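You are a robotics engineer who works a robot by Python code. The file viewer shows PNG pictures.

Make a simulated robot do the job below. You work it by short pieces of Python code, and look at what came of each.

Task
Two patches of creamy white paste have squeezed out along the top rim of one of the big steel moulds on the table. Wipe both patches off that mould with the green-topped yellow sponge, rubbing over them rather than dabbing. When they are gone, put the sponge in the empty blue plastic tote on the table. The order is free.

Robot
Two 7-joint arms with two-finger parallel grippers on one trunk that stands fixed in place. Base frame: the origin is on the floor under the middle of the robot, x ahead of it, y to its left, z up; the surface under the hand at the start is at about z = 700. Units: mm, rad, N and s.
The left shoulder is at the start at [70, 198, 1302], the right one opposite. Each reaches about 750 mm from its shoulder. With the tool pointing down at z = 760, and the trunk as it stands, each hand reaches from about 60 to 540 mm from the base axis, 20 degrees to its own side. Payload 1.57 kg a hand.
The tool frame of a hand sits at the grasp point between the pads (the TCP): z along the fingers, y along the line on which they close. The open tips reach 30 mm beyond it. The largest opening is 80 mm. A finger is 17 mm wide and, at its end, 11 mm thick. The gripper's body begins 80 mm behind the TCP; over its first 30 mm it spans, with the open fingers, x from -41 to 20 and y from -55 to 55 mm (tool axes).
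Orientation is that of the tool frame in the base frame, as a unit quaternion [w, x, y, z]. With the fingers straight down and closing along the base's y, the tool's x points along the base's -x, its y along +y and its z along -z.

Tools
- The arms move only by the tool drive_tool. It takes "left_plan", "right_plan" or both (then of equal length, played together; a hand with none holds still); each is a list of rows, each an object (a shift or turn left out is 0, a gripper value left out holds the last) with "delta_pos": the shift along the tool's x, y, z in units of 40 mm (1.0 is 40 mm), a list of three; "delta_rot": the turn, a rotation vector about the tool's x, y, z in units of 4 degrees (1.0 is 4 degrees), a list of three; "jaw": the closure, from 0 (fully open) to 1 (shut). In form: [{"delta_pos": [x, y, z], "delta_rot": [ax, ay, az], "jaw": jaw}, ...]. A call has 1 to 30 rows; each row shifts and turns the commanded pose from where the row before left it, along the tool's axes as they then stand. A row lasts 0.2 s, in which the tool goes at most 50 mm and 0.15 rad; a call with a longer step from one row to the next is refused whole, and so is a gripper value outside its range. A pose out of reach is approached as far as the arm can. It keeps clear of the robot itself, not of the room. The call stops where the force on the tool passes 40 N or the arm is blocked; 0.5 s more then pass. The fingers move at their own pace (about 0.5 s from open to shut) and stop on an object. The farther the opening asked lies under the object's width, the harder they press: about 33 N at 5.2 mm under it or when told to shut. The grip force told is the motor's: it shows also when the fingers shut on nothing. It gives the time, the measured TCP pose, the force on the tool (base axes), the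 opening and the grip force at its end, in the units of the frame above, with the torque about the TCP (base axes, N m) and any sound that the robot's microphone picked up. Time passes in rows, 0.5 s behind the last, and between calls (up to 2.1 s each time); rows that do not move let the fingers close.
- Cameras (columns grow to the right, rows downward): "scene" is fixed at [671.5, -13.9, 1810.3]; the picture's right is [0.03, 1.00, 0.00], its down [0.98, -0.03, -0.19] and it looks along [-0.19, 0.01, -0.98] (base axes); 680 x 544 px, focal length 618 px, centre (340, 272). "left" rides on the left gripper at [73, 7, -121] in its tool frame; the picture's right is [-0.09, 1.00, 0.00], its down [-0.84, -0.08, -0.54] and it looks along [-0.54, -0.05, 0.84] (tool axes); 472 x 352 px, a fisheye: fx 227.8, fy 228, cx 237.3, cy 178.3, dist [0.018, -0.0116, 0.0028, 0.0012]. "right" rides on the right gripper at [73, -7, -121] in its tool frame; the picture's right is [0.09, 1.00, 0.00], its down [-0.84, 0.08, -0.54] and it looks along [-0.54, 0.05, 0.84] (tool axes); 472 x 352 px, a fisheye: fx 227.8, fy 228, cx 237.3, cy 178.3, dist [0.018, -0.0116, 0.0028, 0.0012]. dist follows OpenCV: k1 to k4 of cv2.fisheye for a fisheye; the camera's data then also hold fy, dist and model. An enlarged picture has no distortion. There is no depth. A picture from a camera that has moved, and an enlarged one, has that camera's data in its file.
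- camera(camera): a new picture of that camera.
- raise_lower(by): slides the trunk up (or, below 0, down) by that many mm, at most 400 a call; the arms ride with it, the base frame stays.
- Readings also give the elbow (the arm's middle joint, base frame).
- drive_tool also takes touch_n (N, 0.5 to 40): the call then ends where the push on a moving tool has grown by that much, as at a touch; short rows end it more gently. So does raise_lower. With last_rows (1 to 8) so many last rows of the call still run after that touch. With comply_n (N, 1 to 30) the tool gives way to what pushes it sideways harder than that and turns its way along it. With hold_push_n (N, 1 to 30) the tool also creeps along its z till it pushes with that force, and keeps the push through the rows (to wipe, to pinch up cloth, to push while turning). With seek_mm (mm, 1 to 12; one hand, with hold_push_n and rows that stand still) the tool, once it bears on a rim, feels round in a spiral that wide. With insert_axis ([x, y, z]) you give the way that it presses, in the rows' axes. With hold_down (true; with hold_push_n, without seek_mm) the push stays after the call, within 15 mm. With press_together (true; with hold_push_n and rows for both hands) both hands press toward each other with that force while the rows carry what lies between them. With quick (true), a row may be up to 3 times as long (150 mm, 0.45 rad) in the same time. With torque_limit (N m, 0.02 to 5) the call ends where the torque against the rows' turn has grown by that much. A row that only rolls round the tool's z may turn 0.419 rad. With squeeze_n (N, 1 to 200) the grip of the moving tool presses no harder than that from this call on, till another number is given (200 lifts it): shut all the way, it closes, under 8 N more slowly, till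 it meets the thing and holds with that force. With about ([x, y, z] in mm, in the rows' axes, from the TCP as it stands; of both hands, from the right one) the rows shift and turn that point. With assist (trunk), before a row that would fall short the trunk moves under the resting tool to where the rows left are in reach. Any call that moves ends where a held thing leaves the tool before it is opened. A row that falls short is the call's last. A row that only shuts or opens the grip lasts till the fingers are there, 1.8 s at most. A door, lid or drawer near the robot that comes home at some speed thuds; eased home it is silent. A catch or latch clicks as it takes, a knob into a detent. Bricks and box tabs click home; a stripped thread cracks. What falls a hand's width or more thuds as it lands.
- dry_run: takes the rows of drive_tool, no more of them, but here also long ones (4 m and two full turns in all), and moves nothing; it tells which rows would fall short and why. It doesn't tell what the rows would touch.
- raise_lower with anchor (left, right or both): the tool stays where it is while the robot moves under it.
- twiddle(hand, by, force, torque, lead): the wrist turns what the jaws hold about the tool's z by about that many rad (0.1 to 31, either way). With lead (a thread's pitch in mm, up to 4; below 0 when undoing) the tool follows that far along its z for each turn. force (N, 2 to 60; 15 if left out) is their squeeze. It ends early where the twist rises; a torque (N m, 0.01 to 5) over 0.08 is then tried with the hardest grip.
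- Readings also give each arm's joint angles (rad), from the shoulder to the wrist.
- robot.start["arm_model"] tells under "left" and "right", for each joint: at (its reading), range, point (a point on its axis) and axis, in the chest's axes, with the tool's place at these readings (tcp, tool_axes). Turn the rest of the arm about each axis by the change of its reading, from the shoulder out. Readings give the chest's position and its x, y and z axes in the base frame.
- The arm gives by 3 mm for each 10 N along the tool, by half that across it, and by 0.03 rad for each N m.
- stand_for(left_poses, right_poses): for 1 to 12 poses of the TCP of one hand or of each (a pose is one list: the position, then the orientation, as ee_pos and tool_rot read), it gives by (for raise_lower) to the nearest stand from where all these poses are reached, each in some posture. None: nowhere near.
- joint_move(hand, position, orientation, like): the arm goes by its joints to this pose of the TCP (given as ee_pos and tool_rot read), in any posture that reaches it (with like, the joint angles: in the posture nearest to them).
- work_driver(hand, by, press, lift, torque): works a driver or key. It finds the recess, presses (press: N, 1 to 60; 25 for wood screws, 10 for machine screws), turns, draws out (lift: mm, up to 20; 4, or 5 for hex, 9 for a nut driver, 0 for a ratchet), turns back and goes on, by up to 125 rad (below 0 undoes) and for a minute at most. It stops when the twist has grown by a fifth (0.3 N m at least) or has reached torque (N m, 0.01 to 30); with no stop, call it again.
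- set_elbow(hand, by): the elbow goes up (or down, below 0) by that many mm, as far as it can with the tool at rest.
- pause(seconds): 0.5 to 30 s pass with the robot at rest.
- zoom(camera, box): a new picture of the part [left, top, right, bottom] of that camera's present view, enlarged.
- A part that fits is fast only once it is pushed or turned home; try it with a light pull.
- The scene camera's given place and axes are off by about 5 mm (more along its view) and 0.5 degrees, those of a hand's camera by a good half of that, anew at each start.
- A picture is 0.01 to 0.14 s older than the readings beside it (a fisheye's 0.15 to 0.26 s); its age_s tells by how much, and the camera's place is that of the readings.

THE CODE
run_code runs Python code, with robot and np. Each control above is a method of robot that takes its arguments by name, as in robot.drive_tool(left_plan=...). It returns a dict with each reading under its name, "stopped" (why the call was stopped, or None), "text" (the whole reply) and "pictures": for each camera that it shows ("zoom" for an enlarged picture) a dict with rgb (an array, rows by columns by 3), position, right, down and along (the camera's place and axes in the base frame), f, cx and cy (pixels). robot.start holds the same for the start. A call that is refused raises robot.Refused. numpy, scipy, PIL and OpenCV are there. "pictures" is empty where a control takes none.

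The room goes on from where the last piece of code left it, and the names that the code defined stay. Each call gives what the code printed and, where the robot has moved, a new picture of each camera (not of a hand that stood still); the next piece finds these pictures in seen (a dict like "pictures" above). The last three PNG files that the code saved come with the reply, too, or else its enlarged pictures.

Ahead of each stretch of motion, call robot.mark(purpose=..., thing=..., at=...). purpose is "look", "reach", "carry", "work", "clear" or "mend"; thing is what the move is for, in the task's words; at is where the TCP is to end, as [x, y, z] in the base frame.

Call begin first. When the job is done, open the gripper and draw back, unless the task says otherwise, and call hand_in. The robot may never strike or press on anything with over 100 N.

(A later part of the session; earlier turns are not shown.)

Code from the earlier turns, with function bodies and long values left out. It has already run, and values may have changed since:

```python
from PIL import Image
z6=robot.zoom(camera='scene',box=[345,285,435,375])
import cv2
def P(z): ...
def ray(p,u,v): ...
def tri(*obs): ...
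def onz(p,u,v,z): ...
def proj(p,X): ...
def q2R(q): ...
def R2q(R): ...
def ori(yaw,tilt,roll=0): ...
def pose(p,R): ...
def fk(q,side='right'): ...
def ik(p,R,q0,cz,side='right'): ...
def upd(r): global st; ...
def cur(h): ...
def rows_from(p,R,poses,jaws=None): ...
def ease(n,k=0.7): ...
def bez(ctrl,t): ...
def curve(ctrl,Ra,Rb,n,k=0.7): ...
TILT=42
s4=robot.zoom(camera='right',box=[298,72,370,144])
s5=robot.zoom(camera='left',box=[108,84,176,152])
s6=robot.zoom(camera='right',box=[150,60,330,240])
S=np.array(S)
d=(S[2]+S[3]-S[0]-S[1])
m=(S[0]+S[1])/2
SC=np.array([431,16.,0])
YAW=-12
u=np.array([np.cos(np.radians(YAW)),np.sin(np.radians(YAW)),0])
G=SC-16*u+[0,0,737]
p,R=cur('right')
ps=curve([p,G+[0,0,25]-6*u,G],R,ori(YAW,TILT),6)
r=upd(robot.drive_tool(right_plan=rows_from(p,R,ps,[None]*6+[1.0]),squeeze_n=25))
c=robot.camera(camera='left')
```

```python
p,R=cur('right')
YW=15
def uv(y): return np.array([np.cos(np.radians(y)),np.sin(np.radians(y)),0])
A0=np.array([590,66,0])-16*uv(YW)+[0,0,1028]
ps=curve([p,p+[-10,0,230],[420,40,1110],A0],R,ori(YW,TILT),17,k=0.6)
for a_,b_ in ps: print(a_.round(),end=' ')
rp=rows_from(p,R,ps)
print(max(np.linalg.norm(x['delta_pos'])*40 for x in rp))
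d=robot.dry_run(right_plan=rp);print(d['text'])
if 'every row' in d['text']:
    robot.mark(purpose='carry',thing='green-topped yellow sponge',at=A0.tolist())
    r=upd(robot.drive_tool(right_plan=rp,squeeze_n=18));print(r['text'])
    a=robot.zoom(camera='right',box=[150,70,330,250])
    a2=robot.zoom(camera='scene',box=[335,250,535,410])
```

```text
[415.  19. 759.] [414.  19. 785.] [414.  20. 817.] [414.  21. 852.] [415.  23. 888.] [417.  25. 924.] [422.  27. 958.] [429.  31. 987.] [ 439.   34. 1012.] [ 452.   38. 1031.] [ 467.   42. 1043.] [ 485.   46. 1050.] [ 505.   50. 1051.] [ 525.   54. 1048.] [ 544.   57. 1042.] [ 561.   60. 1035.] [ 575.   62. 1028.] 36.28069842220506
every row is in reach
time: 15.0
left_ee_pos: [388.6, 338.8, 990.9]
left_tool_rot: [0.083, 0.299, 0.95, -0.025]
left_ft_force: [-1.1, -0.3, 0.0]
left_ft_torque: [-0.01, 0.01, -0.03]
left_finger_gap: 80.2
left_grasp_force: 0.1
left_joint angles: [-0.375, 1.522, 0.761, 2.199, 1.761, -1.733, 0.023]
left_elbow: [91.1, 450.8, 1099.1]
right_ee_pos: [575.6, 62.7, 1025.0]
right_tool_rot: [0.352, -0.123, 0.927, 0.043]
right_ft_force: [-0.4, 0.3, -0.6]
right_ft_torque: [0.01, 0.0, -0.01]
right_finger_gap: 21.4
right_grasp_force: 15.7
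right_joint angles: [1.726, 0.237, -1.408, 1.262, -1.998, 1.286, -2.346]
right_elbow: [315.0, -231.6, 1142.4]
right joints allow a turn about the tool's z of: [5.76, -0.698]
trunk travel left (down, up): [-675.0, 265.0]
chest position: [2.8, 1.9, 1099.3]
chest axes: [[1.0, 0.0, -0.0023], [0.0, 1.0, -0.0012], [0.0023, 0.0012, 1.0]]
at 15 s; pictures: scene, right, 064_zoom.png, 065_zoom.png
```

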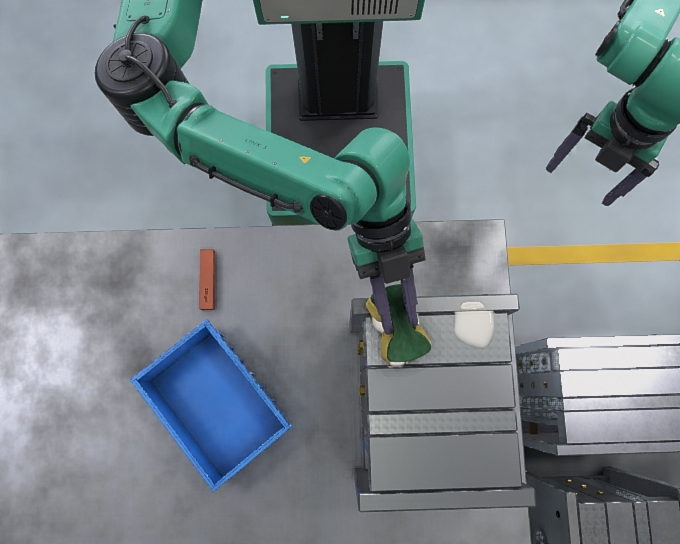

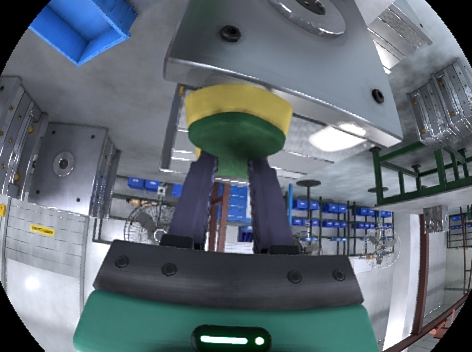

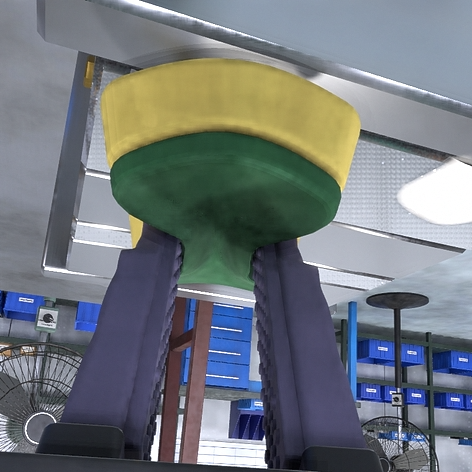

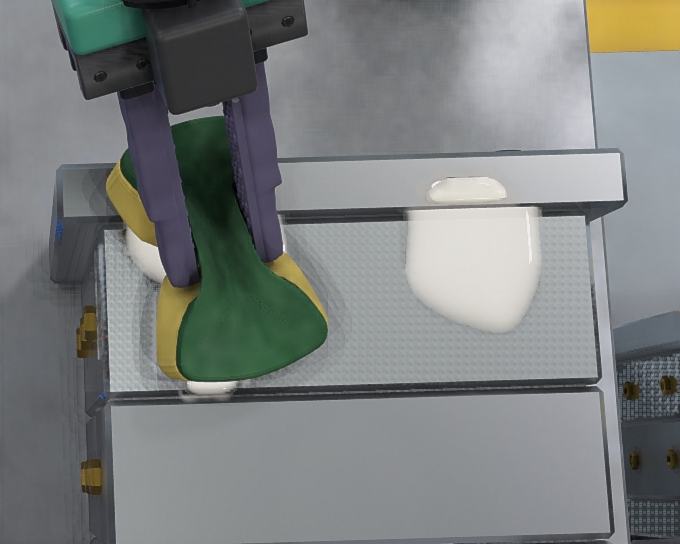

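```python
p,R=cur('right')
T=np.array([576,62.5,998.])
ps=curve([p,T],R,ori(YW,TILT),7,k=0)
robot.mark(purpose='work',thing='paste patch on the mould',at=[576,62.5,1005])
r=upd(robot.drive_tool(right_plan=rows_from(p,R,ps),touch_n=5));print(r['text'])
a=robot.zoom(camera='right',box=[150,70,330,250])
c=robot.camera(camera='left');print(proj(c['pictures']['left'],cur('right')[0]))
```

```text
time: 17.0
left_ee_pos: [388.7, 338.8, 990.8]
left_tool_rot: [0.082, 0.299, 0.95, -0.025]
left_ft_force: [-0.4, -0.1, -0.2]
left_ft_torque: [0.0, 0.03, -0.04]
left_finger_gap: 80.2
left_grasp_force: 0.0
left_joint angles: [-0.377, 1.524, 0.761, 2.197, 1.761, -1.731, 0.023]
left_elbow: [91.1, 450.8, 1099.1]
right_ee_pos: [574.7, 61.6, 1011.5]
right_tool_rot: [0.359, -0.121, 0.924, 0.047]
right_ft_force: [0.5, 0.6, 3.0]
right_ft_torque: [0.01, -0.03, 0.02]
right_finger_gap: 21.8
right_grasp_force: 16.5
right_joint angles: [1.705, 0.253, -1.428, 1.297, -2.026, 1.255, -2.311]
right_elbow: [317.5, -235.7, 1136.1]
right joints allow a turn about the tool's z of: [5.76, -0.698]
trunk travel left (down, up): [-673.0, 267.0]
chest position: [2.7, 1.8, 1099.3]
chest axes: [[1.0, 0.0, -0.0022], [0.0, 1.0, -0.0012], [0.0022, 0.0012, 1.0]]
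stopped in row 6 (right hand): the force on the tool changed by as much as was asked; the commanded pose now lies on the row's line, as far along as the tool got
[185.1 319.4]
at 17 s; pictures: scene, right, 068_zoom.png
```

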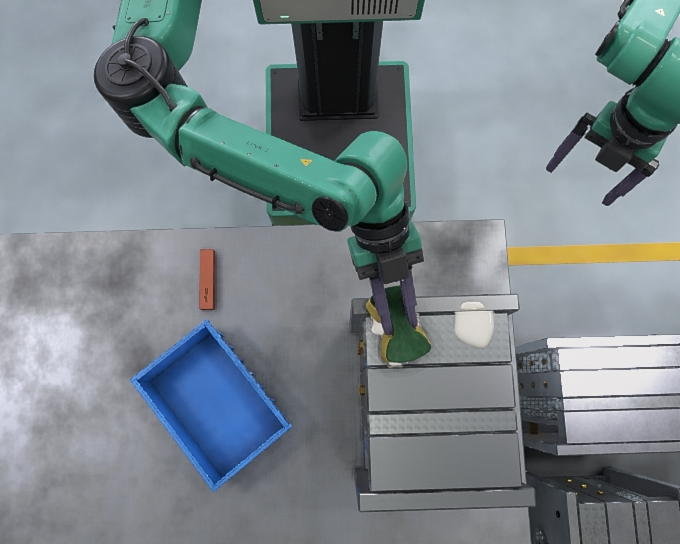

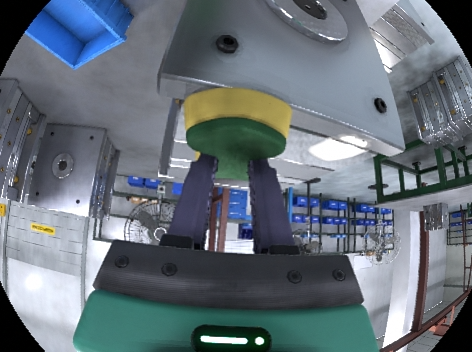

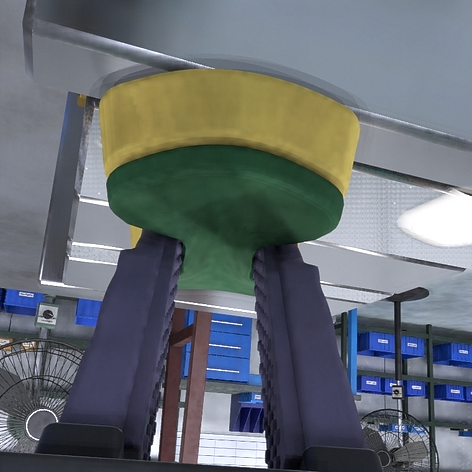

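```python
def down_axis(R): return R.inv().apply([0,0,-1.]).tolist()
p,R=cur('right')
C=np.array([593,67,0])-16*uv(YW);C[2]=p[2]
ps=[]
N=30
for i in range(1,N+1):
    ph=2*np.pi*(i/N)*3.75+np.pi   # starts toward -y, ends at +y
    ph=2*np.pi*(i/N)*3.75
    s=min(1,i/2.0)
    ps.append((C+np.array([-14*np.cos(ph)*s,-26*np.sin(ph),0]),R))
print([x[0][:2].round().tolist() for x in ps])
rp=rows_from(p,R,ps)
d=robot.dry_run(right_plan=rp);print(d['text'])
robot.mark(purpose='work',thing='paste patch on the mould',at=ps[-1][0].tolist())
try:
    r=upd(robot.drive_tool(right_plan=rp,hold_push_n=7,insert_axis=down_axis(R)));print(r['text'])
    a=robot.zoom(camera='right',box=[150,70,330,250])
    a2=robot.zoom(camera='scene',box=[335,260,535,420])
except robot.Refused as e: print('refused',e)
```

```text
[[573.0, 44.0], [578.0, 37.0], [587.0, 44.0], [592.0, 63.0], [587.0, 81.0], [578.0, 89.0], [568.0, 81.0], [564.0, 63.0], [568.0, 44.0], [578.0, 37.0], [587.0, 44.0], [592.0, 63.0], [587.0, 81.0], [578.0, 89.0], [568.0, 81.0], [564.0, 63.0], [568.0, 44.0], [578.0, 37.0], [587.0, 44.0], [592.0, 63.0], [587.0, 81.0], [578.0, 89.0], [568.0, 81.0], [564.0, 63.0], [568.0, 44.0], [578.0, 37.0], [587.0, 44.0], [592.0, 63.0], [587.0, 81.0], [578.0, 89.0]]
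every row is in reach
time: 23.7
left_ee_pos: [388.4, 338.7, 991.1]
left_tool_rot: [0.082, 0.299, 0.95, -0.024]
left_ft_force: [-0.7, -0.5, 0.9]
left_ft_torque: [-0.02, -0.01, 0.0]
left_finger_gap: 80.2
left_grasp_force: 0.1
left_joint angles: [-0.375, 1.524, 0.759, 2.197, 1.759, -1.731, 0.021]
left_elbow: [91.1, 450.8, 1099.1]
right_ee_pos: [577.4, 88.7, 1007.2]
right_tool_rot: [0.358, -0.122, 0.925, 0.047]
right_ft_force: [2.3, -2.0, 6.9]
right_ft_torque: [-0.05, -0.15, -0.02]
right_finger_gap: 22.1
right_grasp_force: 17.4
right_joint angles: [1.719, 0.147, -1.459, 1.187, -2.021, 1.232, -2.3]
right_elbow: [319.7, -208.7, 1141.7]
right joints allow a turn about the tool's z of: [5.585, -0.698]
trunk travel left (down, up): [-673.0, 267.0]
chest position: [2.3, 0.5, 1100.3]
chest axes: [[1.0, 0.0, -0.0017], [0.0, 1.0, -0.0007], [0.0017, 0.0007, 1.0]]
at 24 s; pictures: scene, right, 073_zoom.png, 074_zoom.png
```

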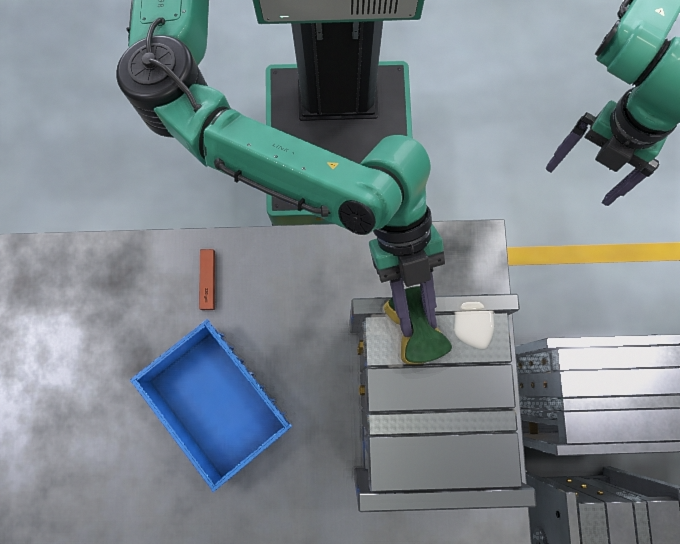

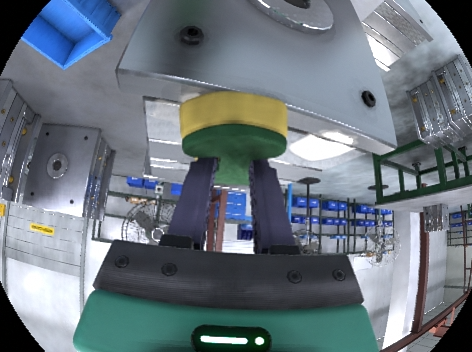

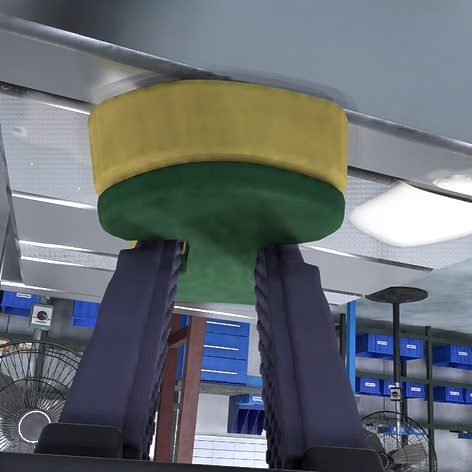

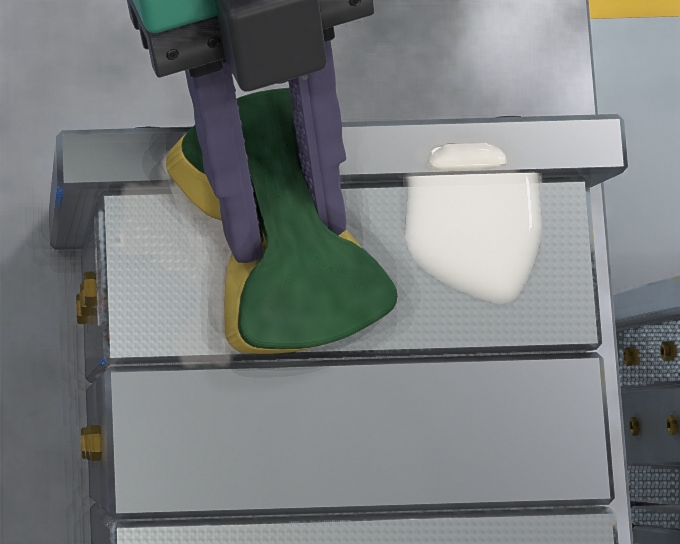

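```python
a3=robot.zoom(camera='scene',box=[345,285,455,373])
a4=robot.zoom(camera='right',box=[115,70,215,170])
```

```text
at 24 s; pictures: 076_zoom.png, 077_zoom.png
```

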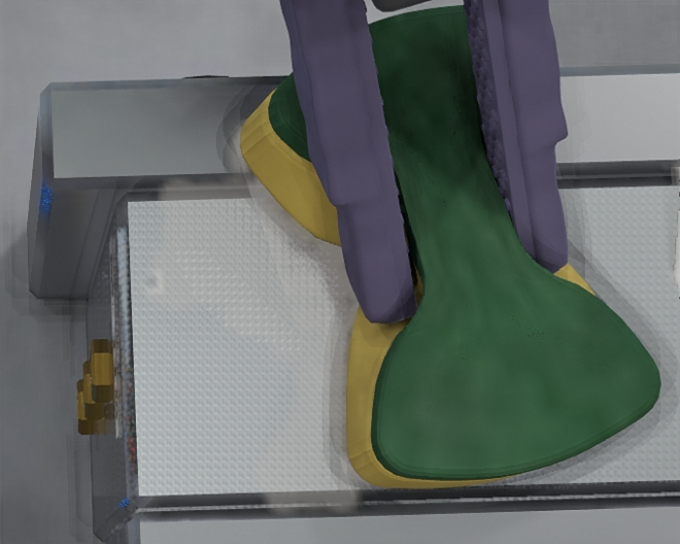

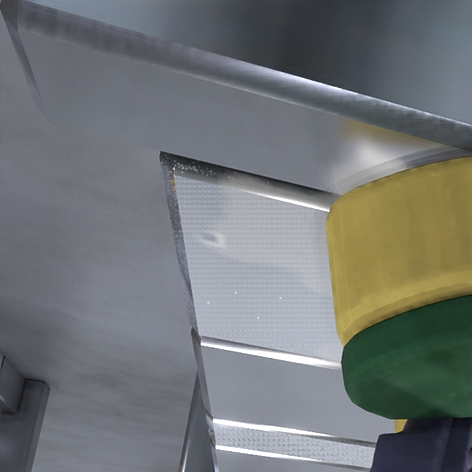

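```python
p,R=cur('right')
C=np.array([594,62,0])-16*uv(YW);C[2]=p[2]
ps=[]
N=30
for i in range(1,N+1):
    ph=2*np.pi*(i/N)*4
    ay=31+ (8 if i>26 else 0)
    ps.append((C+np.array([-22*np.sin(ph),ay*np.cos(ph),0]),R))
print([x[0][:2].round().tolist() for x in ps])
rp=rows_from(p,R,ps)
robot.mark(purpose='work',thing='paste patch on the mould',at=ps[-1][0].tolist())
r=upd(robot.drive_tool(right_plan=rp,hold_push_n=9,insert_axis=down_axis(R)));print(r['text'])
a3=robot.zoom(camera='scene',box=[345,285,455,373])
a4=robot.zoom(camera='right',box=[105,60,225,180])
```

```text
[[562.0, 79.0], [557.0, 55.0], [566.0, 33.0], [583.0, 28.0], [598.0, 42.0], [599.0, 67.0], [587.0, 86.0], [570.0, 86.0], [558.0, 67.0], [559.0, 42.0], [574.0, 28.0], [591.0, 33.0], [600.0, 55.0], [595.0, 79.0], [579.0, 89.0], [562.0, 79.0], [557.0, 55.0], [566.0, 33.0], [583.0, 28.0], [598.0, 42.0], [599.0, 67.0], [587.0, 86.0], [570.0, 86.0], [558.0, 67.0], [559.0, 42.0], [574.0, 28.0], [591.0, 26.0], [600.0, 54.0], [595.0, 84.0], [579.0, 97.0]]
time: 30.2
left_ee_pos: [387.5, 339.4, 989.5]
left_tool_rot: [0.083, 0.299, 0.95, -0.024]
left_ft_force: [-0.5, -0.1, 0.4]
left_ft_torque: [0.0, -0.02, -0.02]
left_finger_gap: 80.2
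left_grasp_force: 0.1
left_joint angles: [-0.374, 1.522, 0.757, 2.197, 1.759, -1.733, 0.021]
left_elbow: [91.1, 450.8, 1099.1]
right_ee_pos: [579.4, 96.8, 1005.2]
right_tool_rot: [0.358, -0.121, 0.925, 0.045]
right_ft_force: [2.3, -2.6, 9.4]
right_ft_torque: [-0.1, -0.13, -0.01]
right_finger_gap: 22.2
right_grasp_force: 17.1
right_joint angles: [1.74, 0.113, -1.496, 1.147, -1.997, 1.206, -2.292]
right_elbow: [317.7, -200.6, 1142.4]
right joints allow a turn about the tool's z of: [5.585, -0.698]
trunk travel left (down, up): [-673.0, 267.0]
chest position: [2.1, 0.1, 1100.4]
chest axes: [[1.0, -0.0001, -0.0015], [0.0001, 1.0, -0.0003], [0.0015, 0.0003, 1.0]]
at 30 s; pictures: scene, right, 079_zoom.png, 080_zoom.png
```

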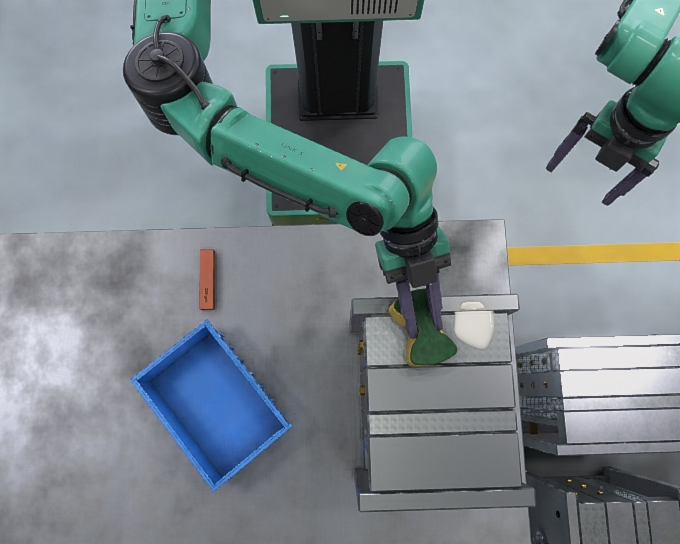

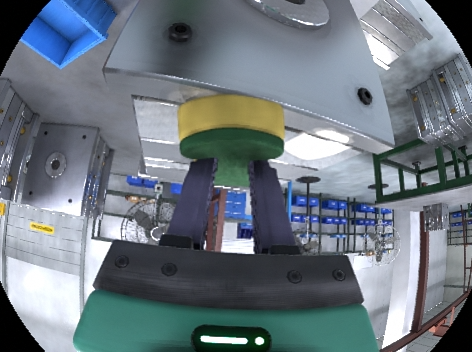

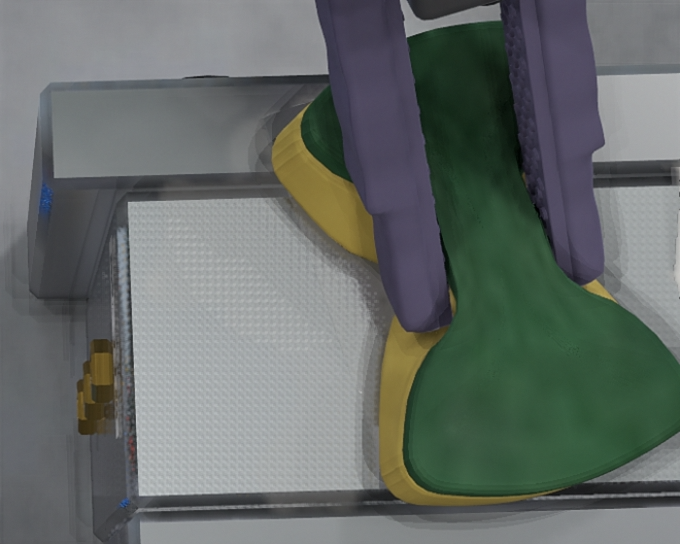

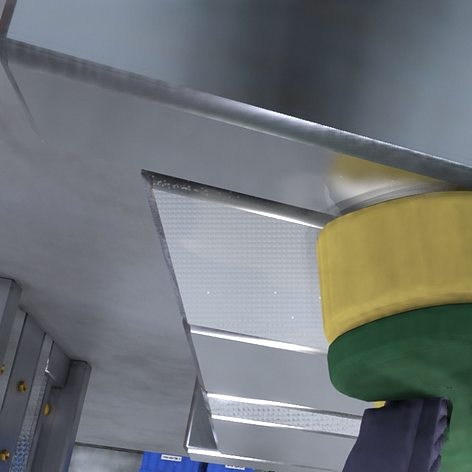

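```python
p,R=cur('right')
C=np.array([592,64,0])-16*uv(YW);C[2]=p[2]
ps=[]
N=30
for i in range(1,N+1):
    ph=2*np.pi*(i/N)*4
    ay=30+ (6 if i>28 else 0)
    ps.append((C+np.array([-24*np.sin(ph)-(4 if i>28 else 0),ay*np.cos(ph),0]),R))
rp=rows_from(p,R,ps)
robot.mark(purpose='work',thing='paste patch on the mould',at=ps[-1][0].tolist())
r=upd(robot.drive_tool(right_plan=rp,hold_push_n=10,insert_axis=down_axis(R)));print(r['text'])
a3=robot.zoom(camera='scene',box=[345,285,455,373])
a4=robot.zoom(camera='right',box=[105,60,225,180])
```

```text
time: 36.7
left_ee_pos: [387.5, 339.6, 989.5]
left_tool_rot: [0.083, 0.299, 0.95, -0.024]
left_ft_force: [-0.2, 0.0, 0.3]
left_ft_torque: [-0.01, 0.01, -0.01]
left_finger_gap: 80.2
left_grasp_force: 0.2
left_joint angles: [-0.372, 1.522, 0.756, 2.197, 1.759, -1.731, 0.021]
left_elbow: [91.1, 450.8, 1099.1]
right_ee_pos: [572.4, 96.2, 1005.3]
right_tool_rot: [0.361, -0.12, 0.924, 0.046]
right_ft_force: [3.2, -2.0, 9.8]
right_ft_torque: [-0.05, -0.16, 0.01]
right_finger_gap: 22.3
right_grasp_force: 18.3
right_joint angles: [1.765, 0.131, -1.529, 1.192, -1.977, 1.199, -2.255]
right_elbow: [319.2, -202.7, 1149.0]
right joints allow a turn about the tool's z of: [5.585, -0.698]
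trunk travel left (down, up): [-673.0, 267.0]
chest position: [2.1, 0.3, 1100.4]
chest axes: [[1.0, 0.0, -0.0015], [0.0, 1.0, -0.0005], [0.0015, 0.0005, 1.0]]
at 37 s; pictures: scene, right, 083_zoom.png, 084_zoom.png
```

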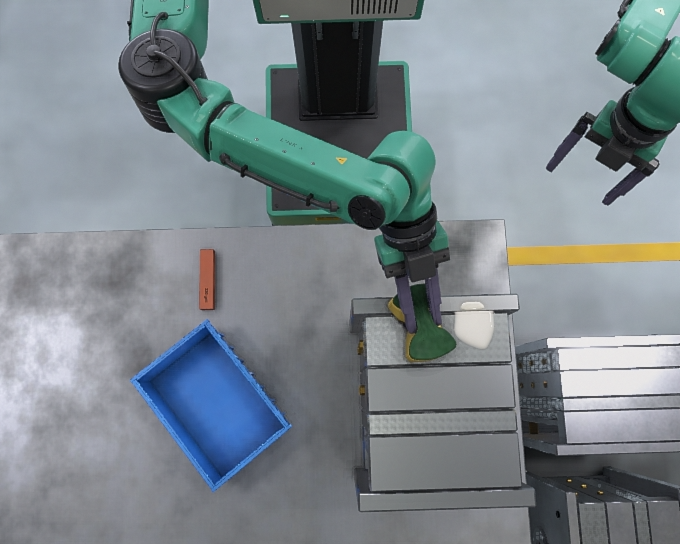

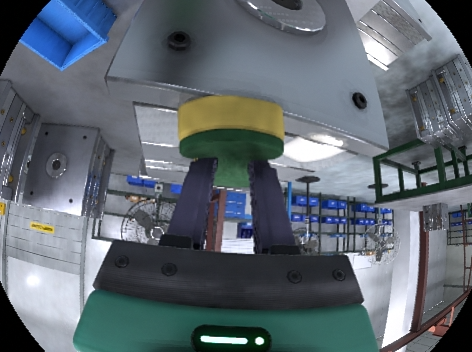

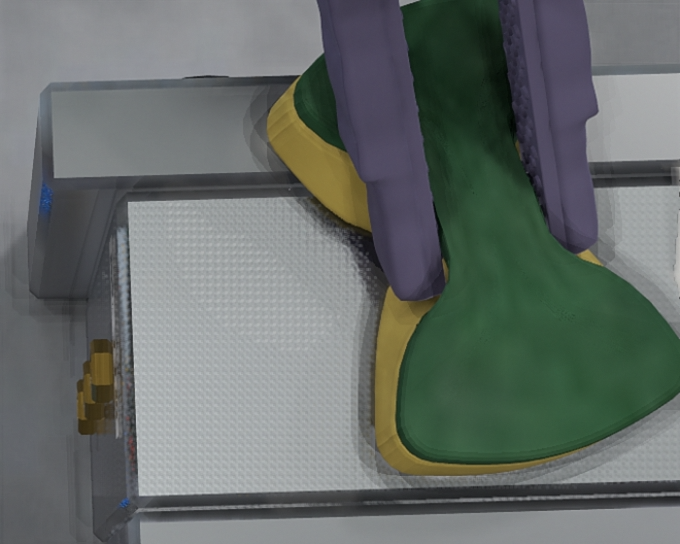

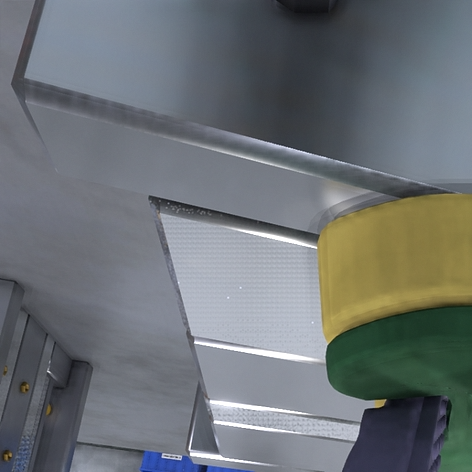

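```python
p,R=cur('right')
YB=24;RB=ori(YB,TILT)
CB=np.array([584,172,0])-16*uv(YB);CB[2]=1008
hop=curve([p,p+[0,5,28],CB+[0,-5,28],CB],R,RB,6,k=0.5)
def ovals(C,R,ax,ay,cyc=4,N=30,first=False):
    out=[]
    for i in range(1,N+1):
        ph=2*np.pi*(i/N)*cyc
        s=min(1,i/3.) if first else 1
        out.append((C+s*np.array([ax*np.sin(ph),-ay*np.cos(ph),0]),R))
    return out
ov=ovals(CB,RB,20,27,first=True)
d=robot.dry_run(right_plan=rows_from(p,R,hop+ov[:16]));print(d['text'])
if 'every row' in d['text']:
    robot.mark(purpose='work',thing='second paste patch on the mould',at=ov[-1][0].tolist())
    r=upd(robot.drive_tool(right_plan=rows_from(p,R,hop)));print(r['right_ee_pos'],r['right_ft_force'],r['stopped'])
    p,R=cur('right');CB[2]=p[2]
    ov=ovals(CB,R,20,27,first=True)
    r=upd(robot.drive_tool(right_plan=rows_from(p,R,ov),hold_push_n=9,insert_axis=down_axis(R)));print(r['text'])
    a3=robot.zoom(camera='scene',box=[345,285,455,373])
    a5=robot.zoom(camera='scene',box=[425,280,535,368])
    a4=robot.zoom(camera='right',box=[260,70,380,190])
```

```text
every row is in reach
[568.6, 164.6, 1008.0] [-0.4, -3.2, 7.3] None
time: 45.0
left_ee_pos: [386.7, 340.1, 989.2]
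left_tool_rot: [0.083, 0.299, 0.95, -0.025]
left_ft_force: [1.1, -0.1, 0.9]
left_ft_torque: [0.01, 0.0, 0.01]
left_finger_gap: 80.2
left_grasp_force: 0.1
left_joint angles: [-0.37, 1.527, 0.752, 2.196, 1.761, -1.73, 0.021]
left_elbow: [92.9, 451.2, 1099.1]
right_ee_pos: [567.4, 143.5, 1006.3]
right_tool_rot: [0.347, -0.196, 0.913, 0.083]
right_ft_force: [-2.6, 2.1, 8.6]
right_ft_torque: [0.14, -0.06, 0.05]
right_finger_gap: 22.2
right_grasp_force: 17.8
right_joint angles: [1.752, 0.03, -1.527, 1.052, -1.864, 1.101, -2.452]
right_elbow: [316.3, -180.5, 1145.4]
right joints allow a turn about the tool's z of: [5.76, -0.524]
trunk travel left (down, up): [-673.0, 267.0]
chest position: [0.1, 1.3, 1098.0]
chest axes: [[1.0, 0.0001, -0.0003], [-0.0001, 1.0, -0.0018], [0.0003, 0.0018, 1.0]]
at 45 s; pictures: scene, right, 089_zoom.png, 090_zoom.png, 091_zoom.png
```

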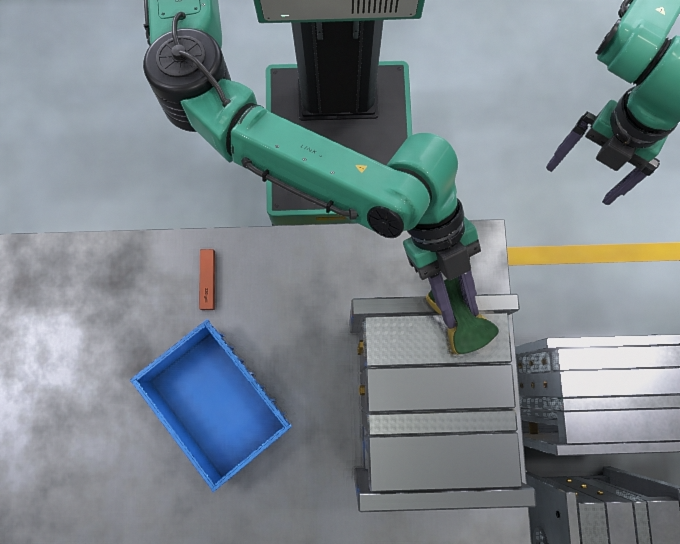

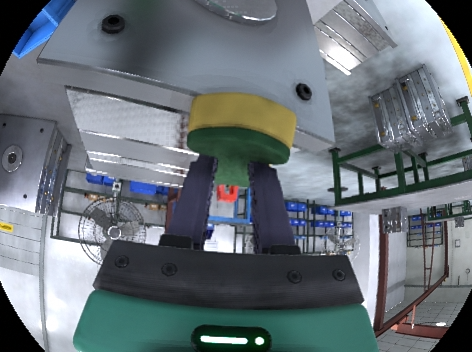

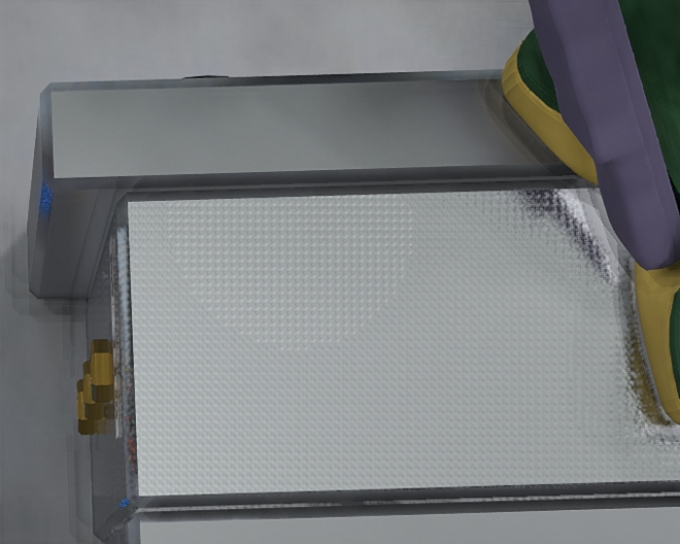

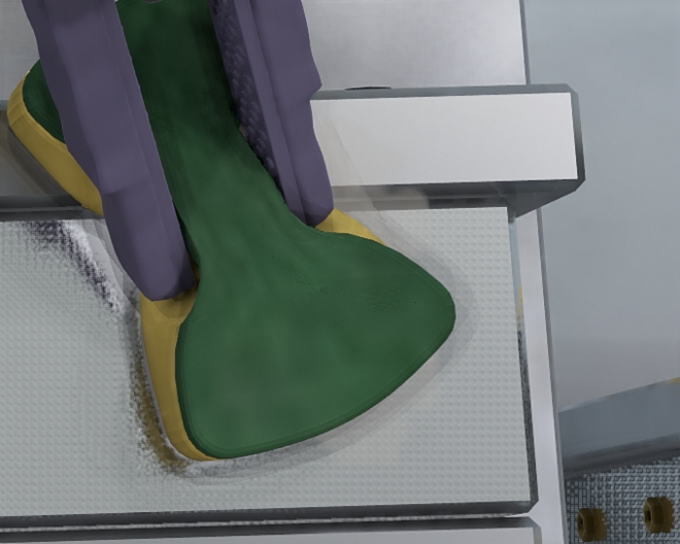

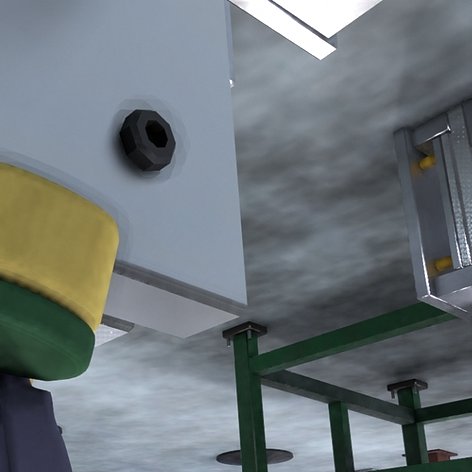

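```python
p,R=cur('right')
CB=np.array([585,176,0])-16*uv(YB);CB[2]=p[2]
ov=ovals(CB,R,22,30)
rp=rows_from(p,R,ov)
d=robot.dry_run(right_plan=rp);print(d['text'])
if 'every row' in d['text']:
    robot.mark(purpose='work',thing='second paste patch on the mould',at=ov[-1][0].tolist())
    r=upd(robot.drive_tool(right_plan=rp,hold_push_n=10,insert_axis=down_axis(R)));print(r['text'])
    a5=robot.zoom(camera='scene',box=[425,280,535,368])
```

```text
every row is in reach
time: 51.5
left_ee_pos: [386.4, 340.1, 989.6]
left_tool_rot: [0.083, 0.299, 0.95, -0.024]
left_ft_force: [0.2, -0.2, 0.1]
left_ft_torque: [-0.02, 0.03, 0.02]
left_finger_gap: 80.2
left_grasp_force: 0.1
left_joint angles: [-0.367, 1.529, 0.749, 2.194, 1.761, -1.728, 0.021]
left_elbow: [92.9, 451.2, 1099.1]
right_ee_pos: [568.8, 139.4, 1005.0]
right_tool_rot: [0.347, -0.196, 0.913, 0.083]
right_ft_force: [-3.2, 2.2, 8.6]
right_ft_torque: [0.14, 0.02, 0.0]
right_finger_gap: 22.5
right_grasp_force: 18.9
right_joint angles: [1.775, 0.04, -1.569, 1.056, -1.824, 1.075, -2.452]
right_elbow: [316.5, -181.3, 1149.6]
right joints allow a turn about the tool's z of: [5.585, -0.524]
trunk travel left (down, up): [-673.0, 267.0]
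chest position: [-0.3, 1.4, 1098.0]
chest axes: [[1.0, 0.0001, 0.0001], [-0.0001, 1.0, -0.0019], [-0.0001, 0.0019, 1.0]]
at 52 s; pictures: scene, right, 095_zoom.png
```

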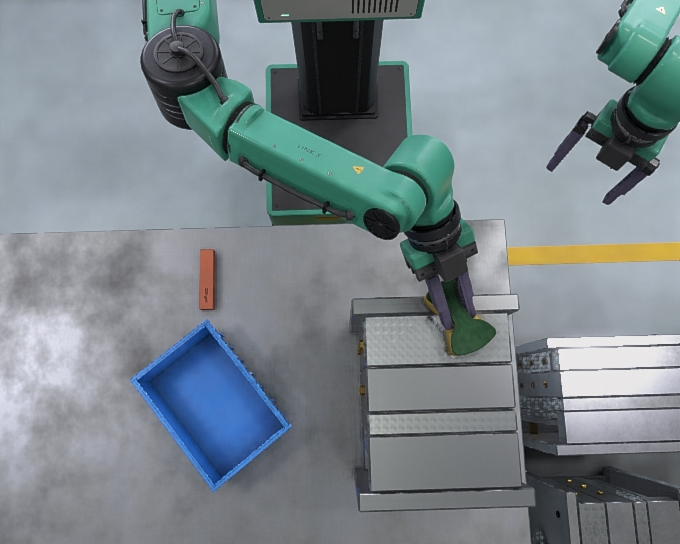

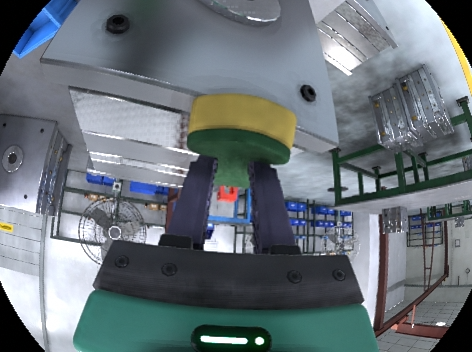

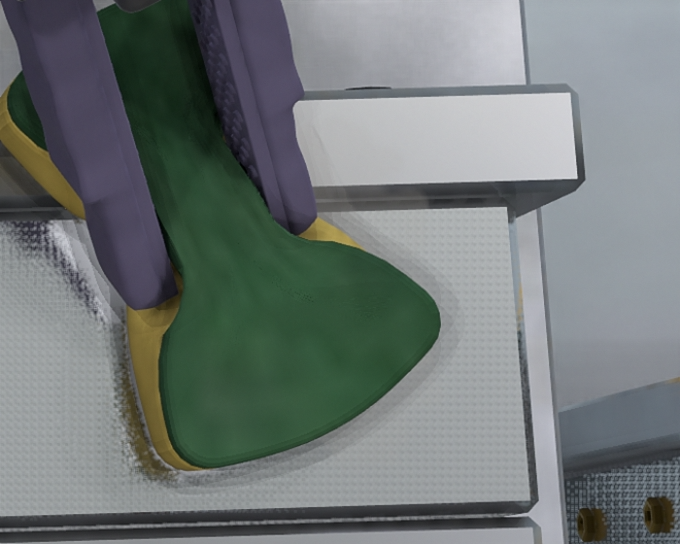

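```python
p,R=cur('right')
CB=np.array([583,175,0])-16*uv(YB);CB[2]=p[2]
ov=ovals(CB,R,23,31)
ov[-2]=(CB+[-18,-26,0],R)
ov[-1]=(CB+[-2,-52,0],R)
rp=rows_from(p,R,ov)
robot.mark(purpose='work',thing='second paste patch on the mould',at=ov[-1][0].tolist())
r=upd(robot.drive_tool(right_plan=rp,hold_push_n=10,insert_axis=down_axis(R)));print(r['text'])
a5=robot.zoom(camera='scene',box=[425,280,535,368])
a4=robot.zoom(camera='right',box=[270,90,370,190])
```

```text
time: 58.0
left_ee_pos: [386.6, 338.8, 990.0]
left_tool_rot: [0.083, 0.299, 0.95, -0.025]
left_ft_force: [0.0, -0.1, -0.4]
left_ft_torque: [-0.02, 0.0, 0.01]
left_finger_gap: 80.2
left_grasp_force: 0.0
left_joint angles: [-0.363, 1.529, 0.745, 2.196, 1.761, -1.728, 0.023]
left_elbow: [92.9, 451.2, 1099.1]
right_ee_pos: [567.6, 115.8, 1004.6]
right_tool_rot: [0.348, -0.197, 0.913, 0.084]
right_ft_force: [-2.8, 2.9, 9.6]
right_ft_torque: [0.15, -0.03, 0.02]
right_finger_gap: 22.5
right_grasp_force: 18.4
right_joint angles: [1.803, 0.134, -1.609, 1.161, -1.792, 1.054, -2.435]
right_elbow: [314.9, -205.2, 1154.6]
right joints allow a turn about the tool's z of: [5.585, -0.524]
trunk travel left (down, up): [-673.0, 267.0]
chest position: [0.5, 1.0, 1098.0]
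chest axes: [[1.0, 0.0001, -0.0007], [-0.0001, 1.0, -0.0016], [0.0007, 0.0016, 1.0]]
at 58 s; pictures: scene, right, 098_zoom.png, 099_zoom.png
```

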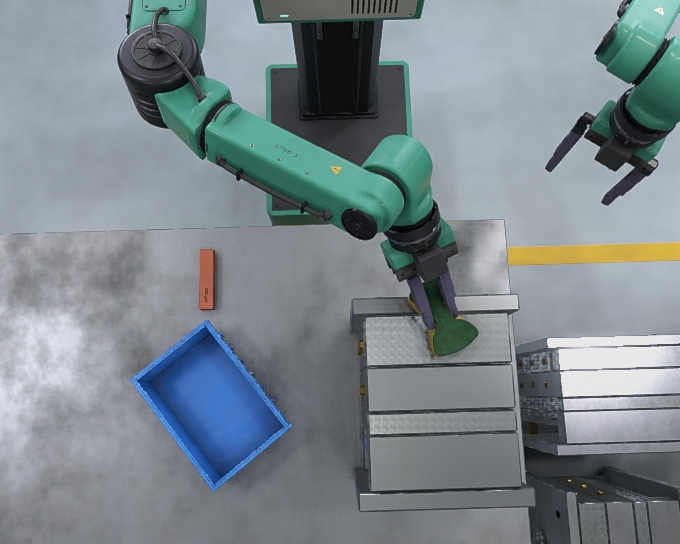

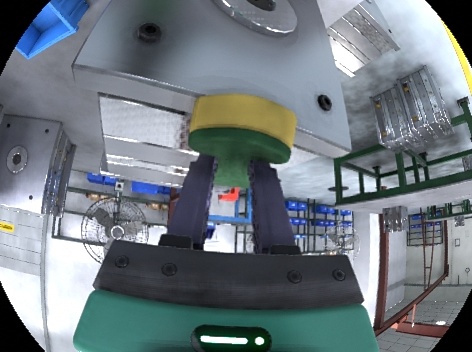

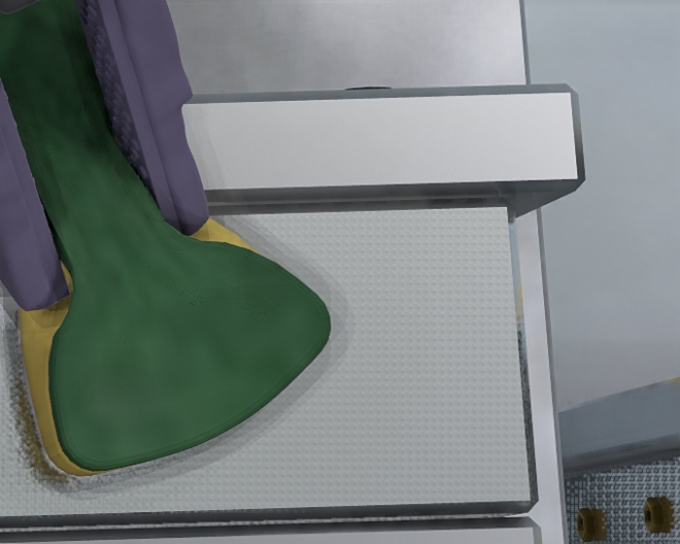

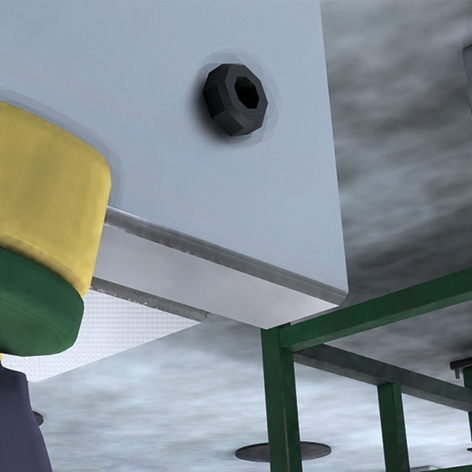

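```python
p,R=cur('right')
M=np.array([590,-75,1040.])
ps=curve([p,p+[0,-5,45],[580,10,1060],M],R,ori(5,39),9,k=0.6)
robot.mark(purpose='carry',thing='green-topped yellow sponge',at=M.tolist())
r=upd(robot.drive_tool(right_plan=rows_from(p,R,ps)));print(r['text'])
b1=robot.zoom(camera='scene',box=[345,285,455,373])
b2=robot.zoom(camera='scene',box=[425,280,535,368])
b3=robot.zoom(camera='right',box=[290,80,420,210])
```

```text
time: 60.4
left_ee_pos: [389.4, 338.4, 990.0]
left_tool_rot: [0.082, 0.299, 0.95, -0.025]
left_ft_force: [0.2, -0.2, 0.1]
left_ft_torque: [0.02, 0.06, 0.02]
left_finger_gap: 80.2
left_grasp_force: 0.0
left_joint angles: [-0.361, 1.522, 0.749, 2.199, 1.759, -1.733, 0.023]
left_elbow: [92.4, 450.2, 1098.0]
right_ee_pos: [592.5, -74.7, 1038.5]
right_tool_rot: [0.332, -0.04, 0.942, 0.009]
right_ft_force: [0.5, 0.5, -0.2]
right_ft_torque: [0.01, 0.01, 0.03]
right_finger_gap: 21.8
right_grasp_force: 16.6
right_joint angles: [1.909, 0.576, -1.632, 1.386, -1.784, 1.248, -2.365]
right_elbow: [282.1, -311.6, 1174.9]
right joints allow a turn about the tool's z of: [5.411, -0.524]
trunk travel left (down, up): [-673.0, 267.0]
chest position: [3.3, 1.4, 1098.7]
chest axes: [[1.0, 0.0, -0.0024], [0.0, 1.0, -0.0009], [0.0024, 0.0009, 1.0]]
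at 60 s; pictures: scene, right, 102_zoom.png, 103_zoom.png, 104_zoom.png
```

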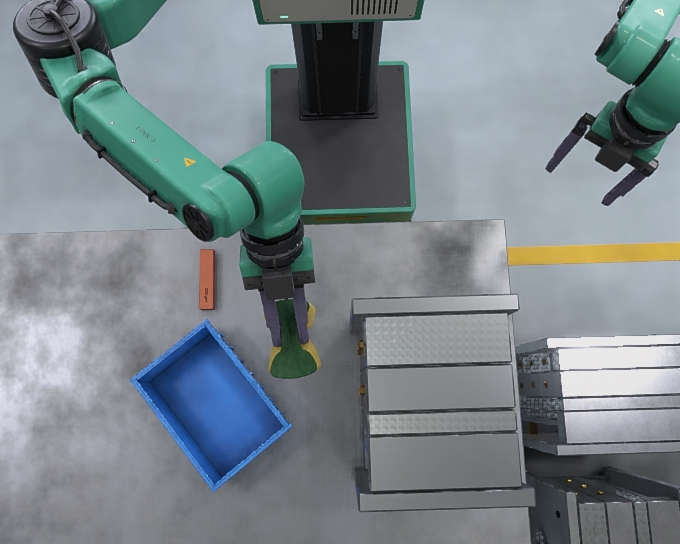

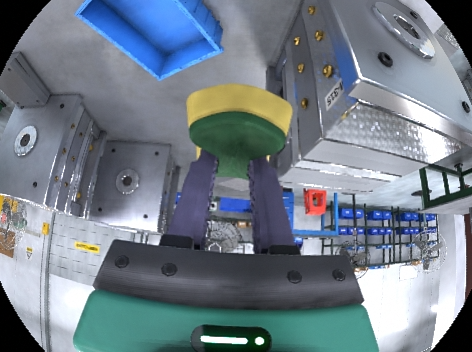

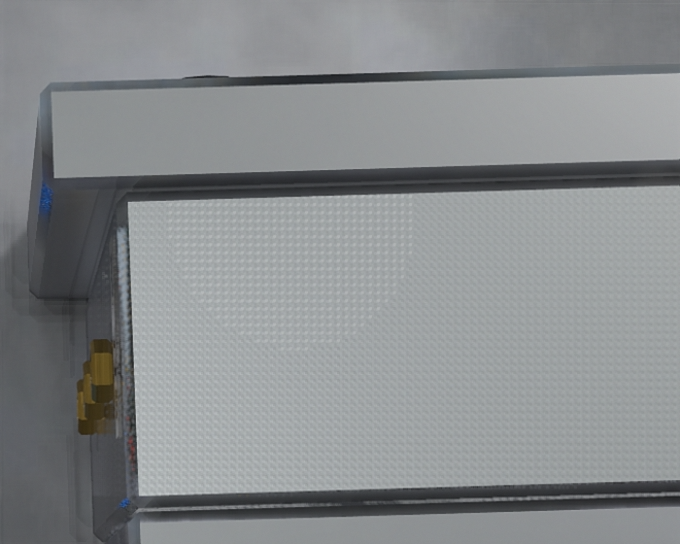

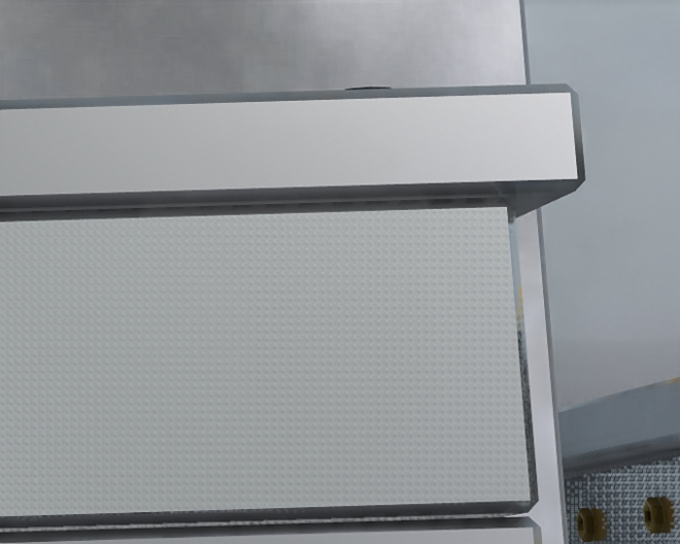

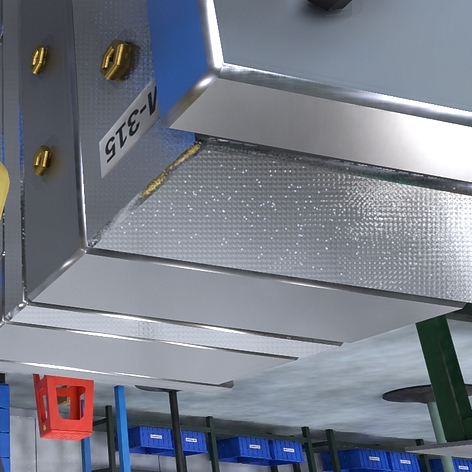

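```python
def enh(im,lo,hi): return np.clip((im.astype(float)-lo)/(hi-lo)*255,0,255).astype(np.uint8)
n6=robot.zoom(camera='scene',box=[345,285,435,375])
A=P(z6)['rgb'];B=P(n6)['rgb']
Image.fromarray(np.vstack([np.hstack([enh(A,110,190),enh(B,125,195)]),np.hstack([enh(cv2.GaussianBlur(P(b1)['rgb'],(0,0),4),140,185),enh(cv2.GaussianBlur(P(b2)['rgb'],(0,0),4),140,185)])])).save('cmp.png')
t1=robot.zoom(camera='scene',box=[115,310,315,500])
Image.fromarray(P(t1)['rgb']).save('tote.png')
```

```text
at 60 s; pictures: cmp.png, tote.png
```

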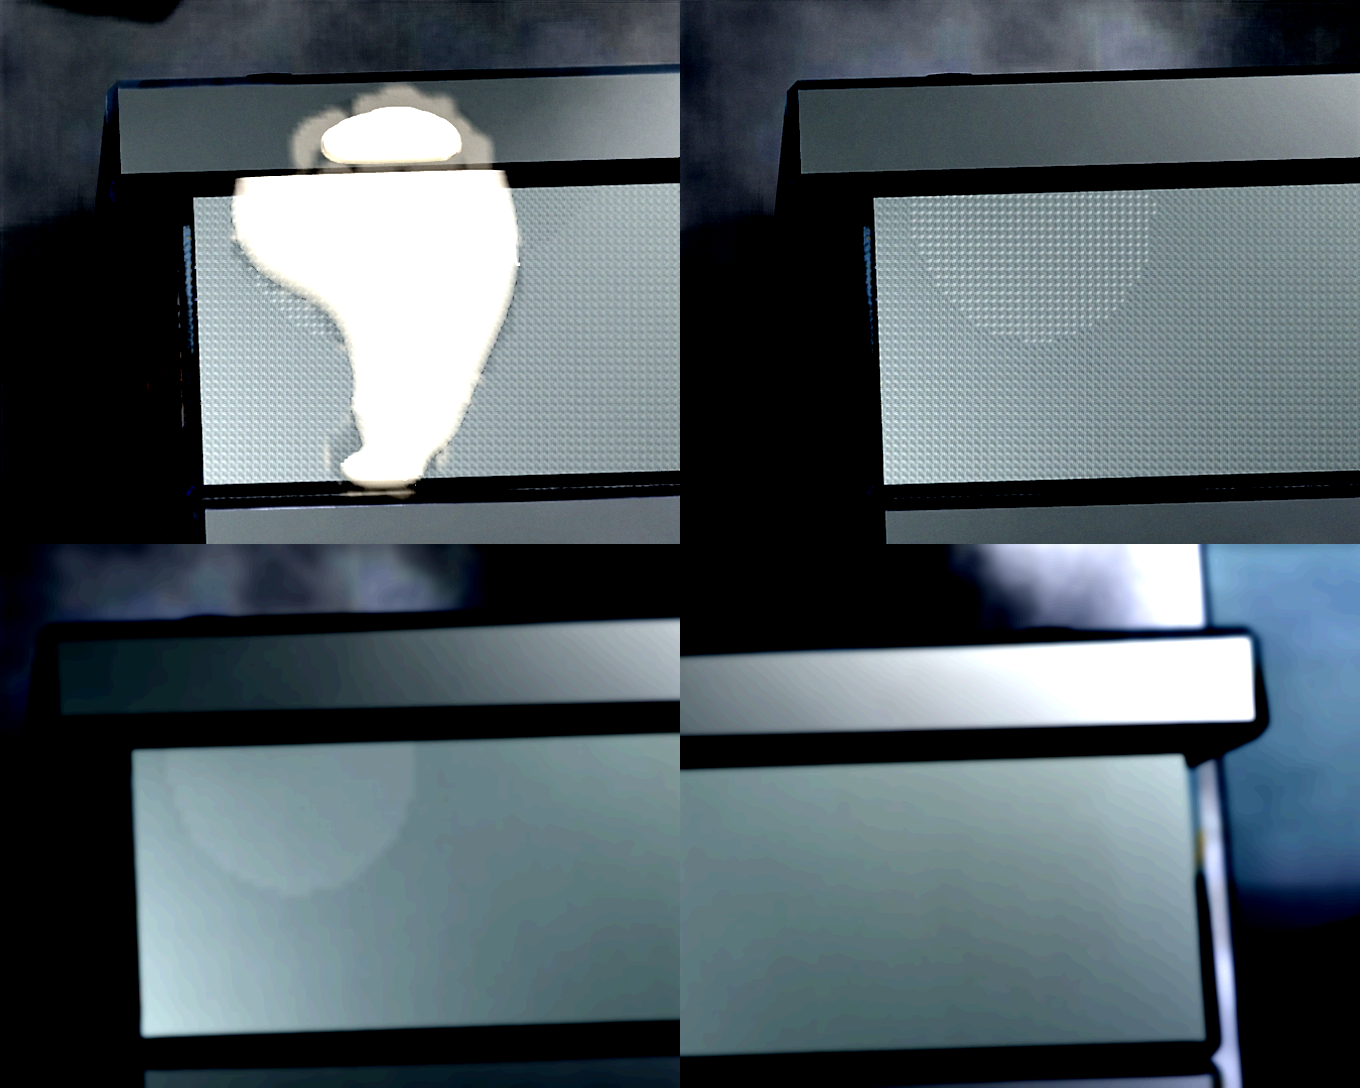

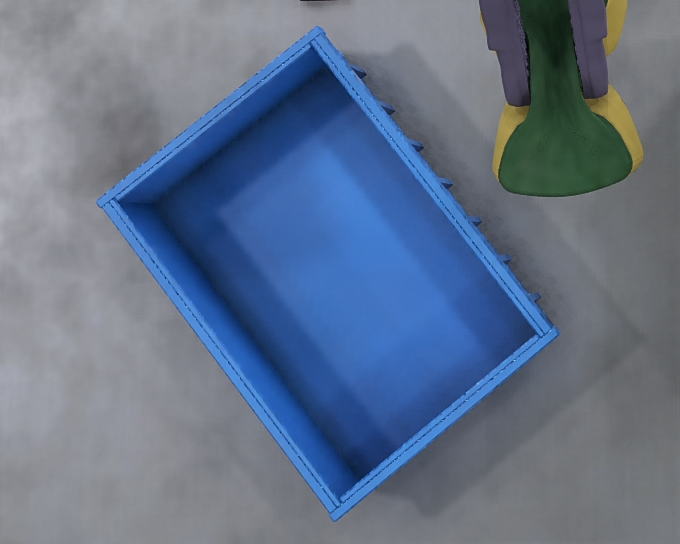

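```python
cs=np.array([onz(t1,*c,768) for c in [(312,44),(540,335),(339,500),(119,203)]]);print(cs,cs.mean(0))
print([proj(seen['right'],c) for c in cs])
p,R=cur('right')
for yaw,tilt in [(10,34),(0,34),(-8,34)]:
    T=np.array([658,-232,756.])
    ps=curve([p,p+[25,-110,-10],T+[-5,0,190],T],R,ori(yaw,tilt),14,k=0.8)
    d=robot.dry_run(right_plan=rows_from(p,R,ps));print(yaw,d['text'])
print([x[0].round().tolist() for x in ps])
```

```text
[[ 552.9 -238.4  768. ]
 [ 723.8 -105.8  768. ]
 [ 810.7 -220.   768. ]
 [ 642.2 -349.3  768. ]] [ 682.4   -228.375  768.   ]
[array([131.3, -45.9]), array([218.9,  49.3]), array([160.1,  76.4]), array([79.1, 11.4])]
10 right hand would fall short: row 12, 13, 14 (row 12: joint 7 at its end (1 is at the shoulder); short by 32.0 mm and 0.017 rad; another posture of the arm reaches the last pose; with assist the robot looks for a place from which the rows are in reach)
0 every row is in reach
-8 every row is in reach
[[594.0, -83.0, 1038.0], [598.0, -98.0, 1035.0], [603.0, -117.0, 1030.0], [610.0, -137.0, 1022.0], [617.0, -158.0, 1008.0], [625.0, -178.0, 989.0], [633.0, -195.0, 965.0], [640.0, -208.0, 935.0], [646.0, -218.0, 901.0], [651.0, -225.0, 864.0], [654.0, -229.0, 828.0], [656.0, -231.0, 796.0], [658.0, -232.0, 771.0], [658.0, -232.0, 756.0]]
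at 60 s; pictures: scene
```

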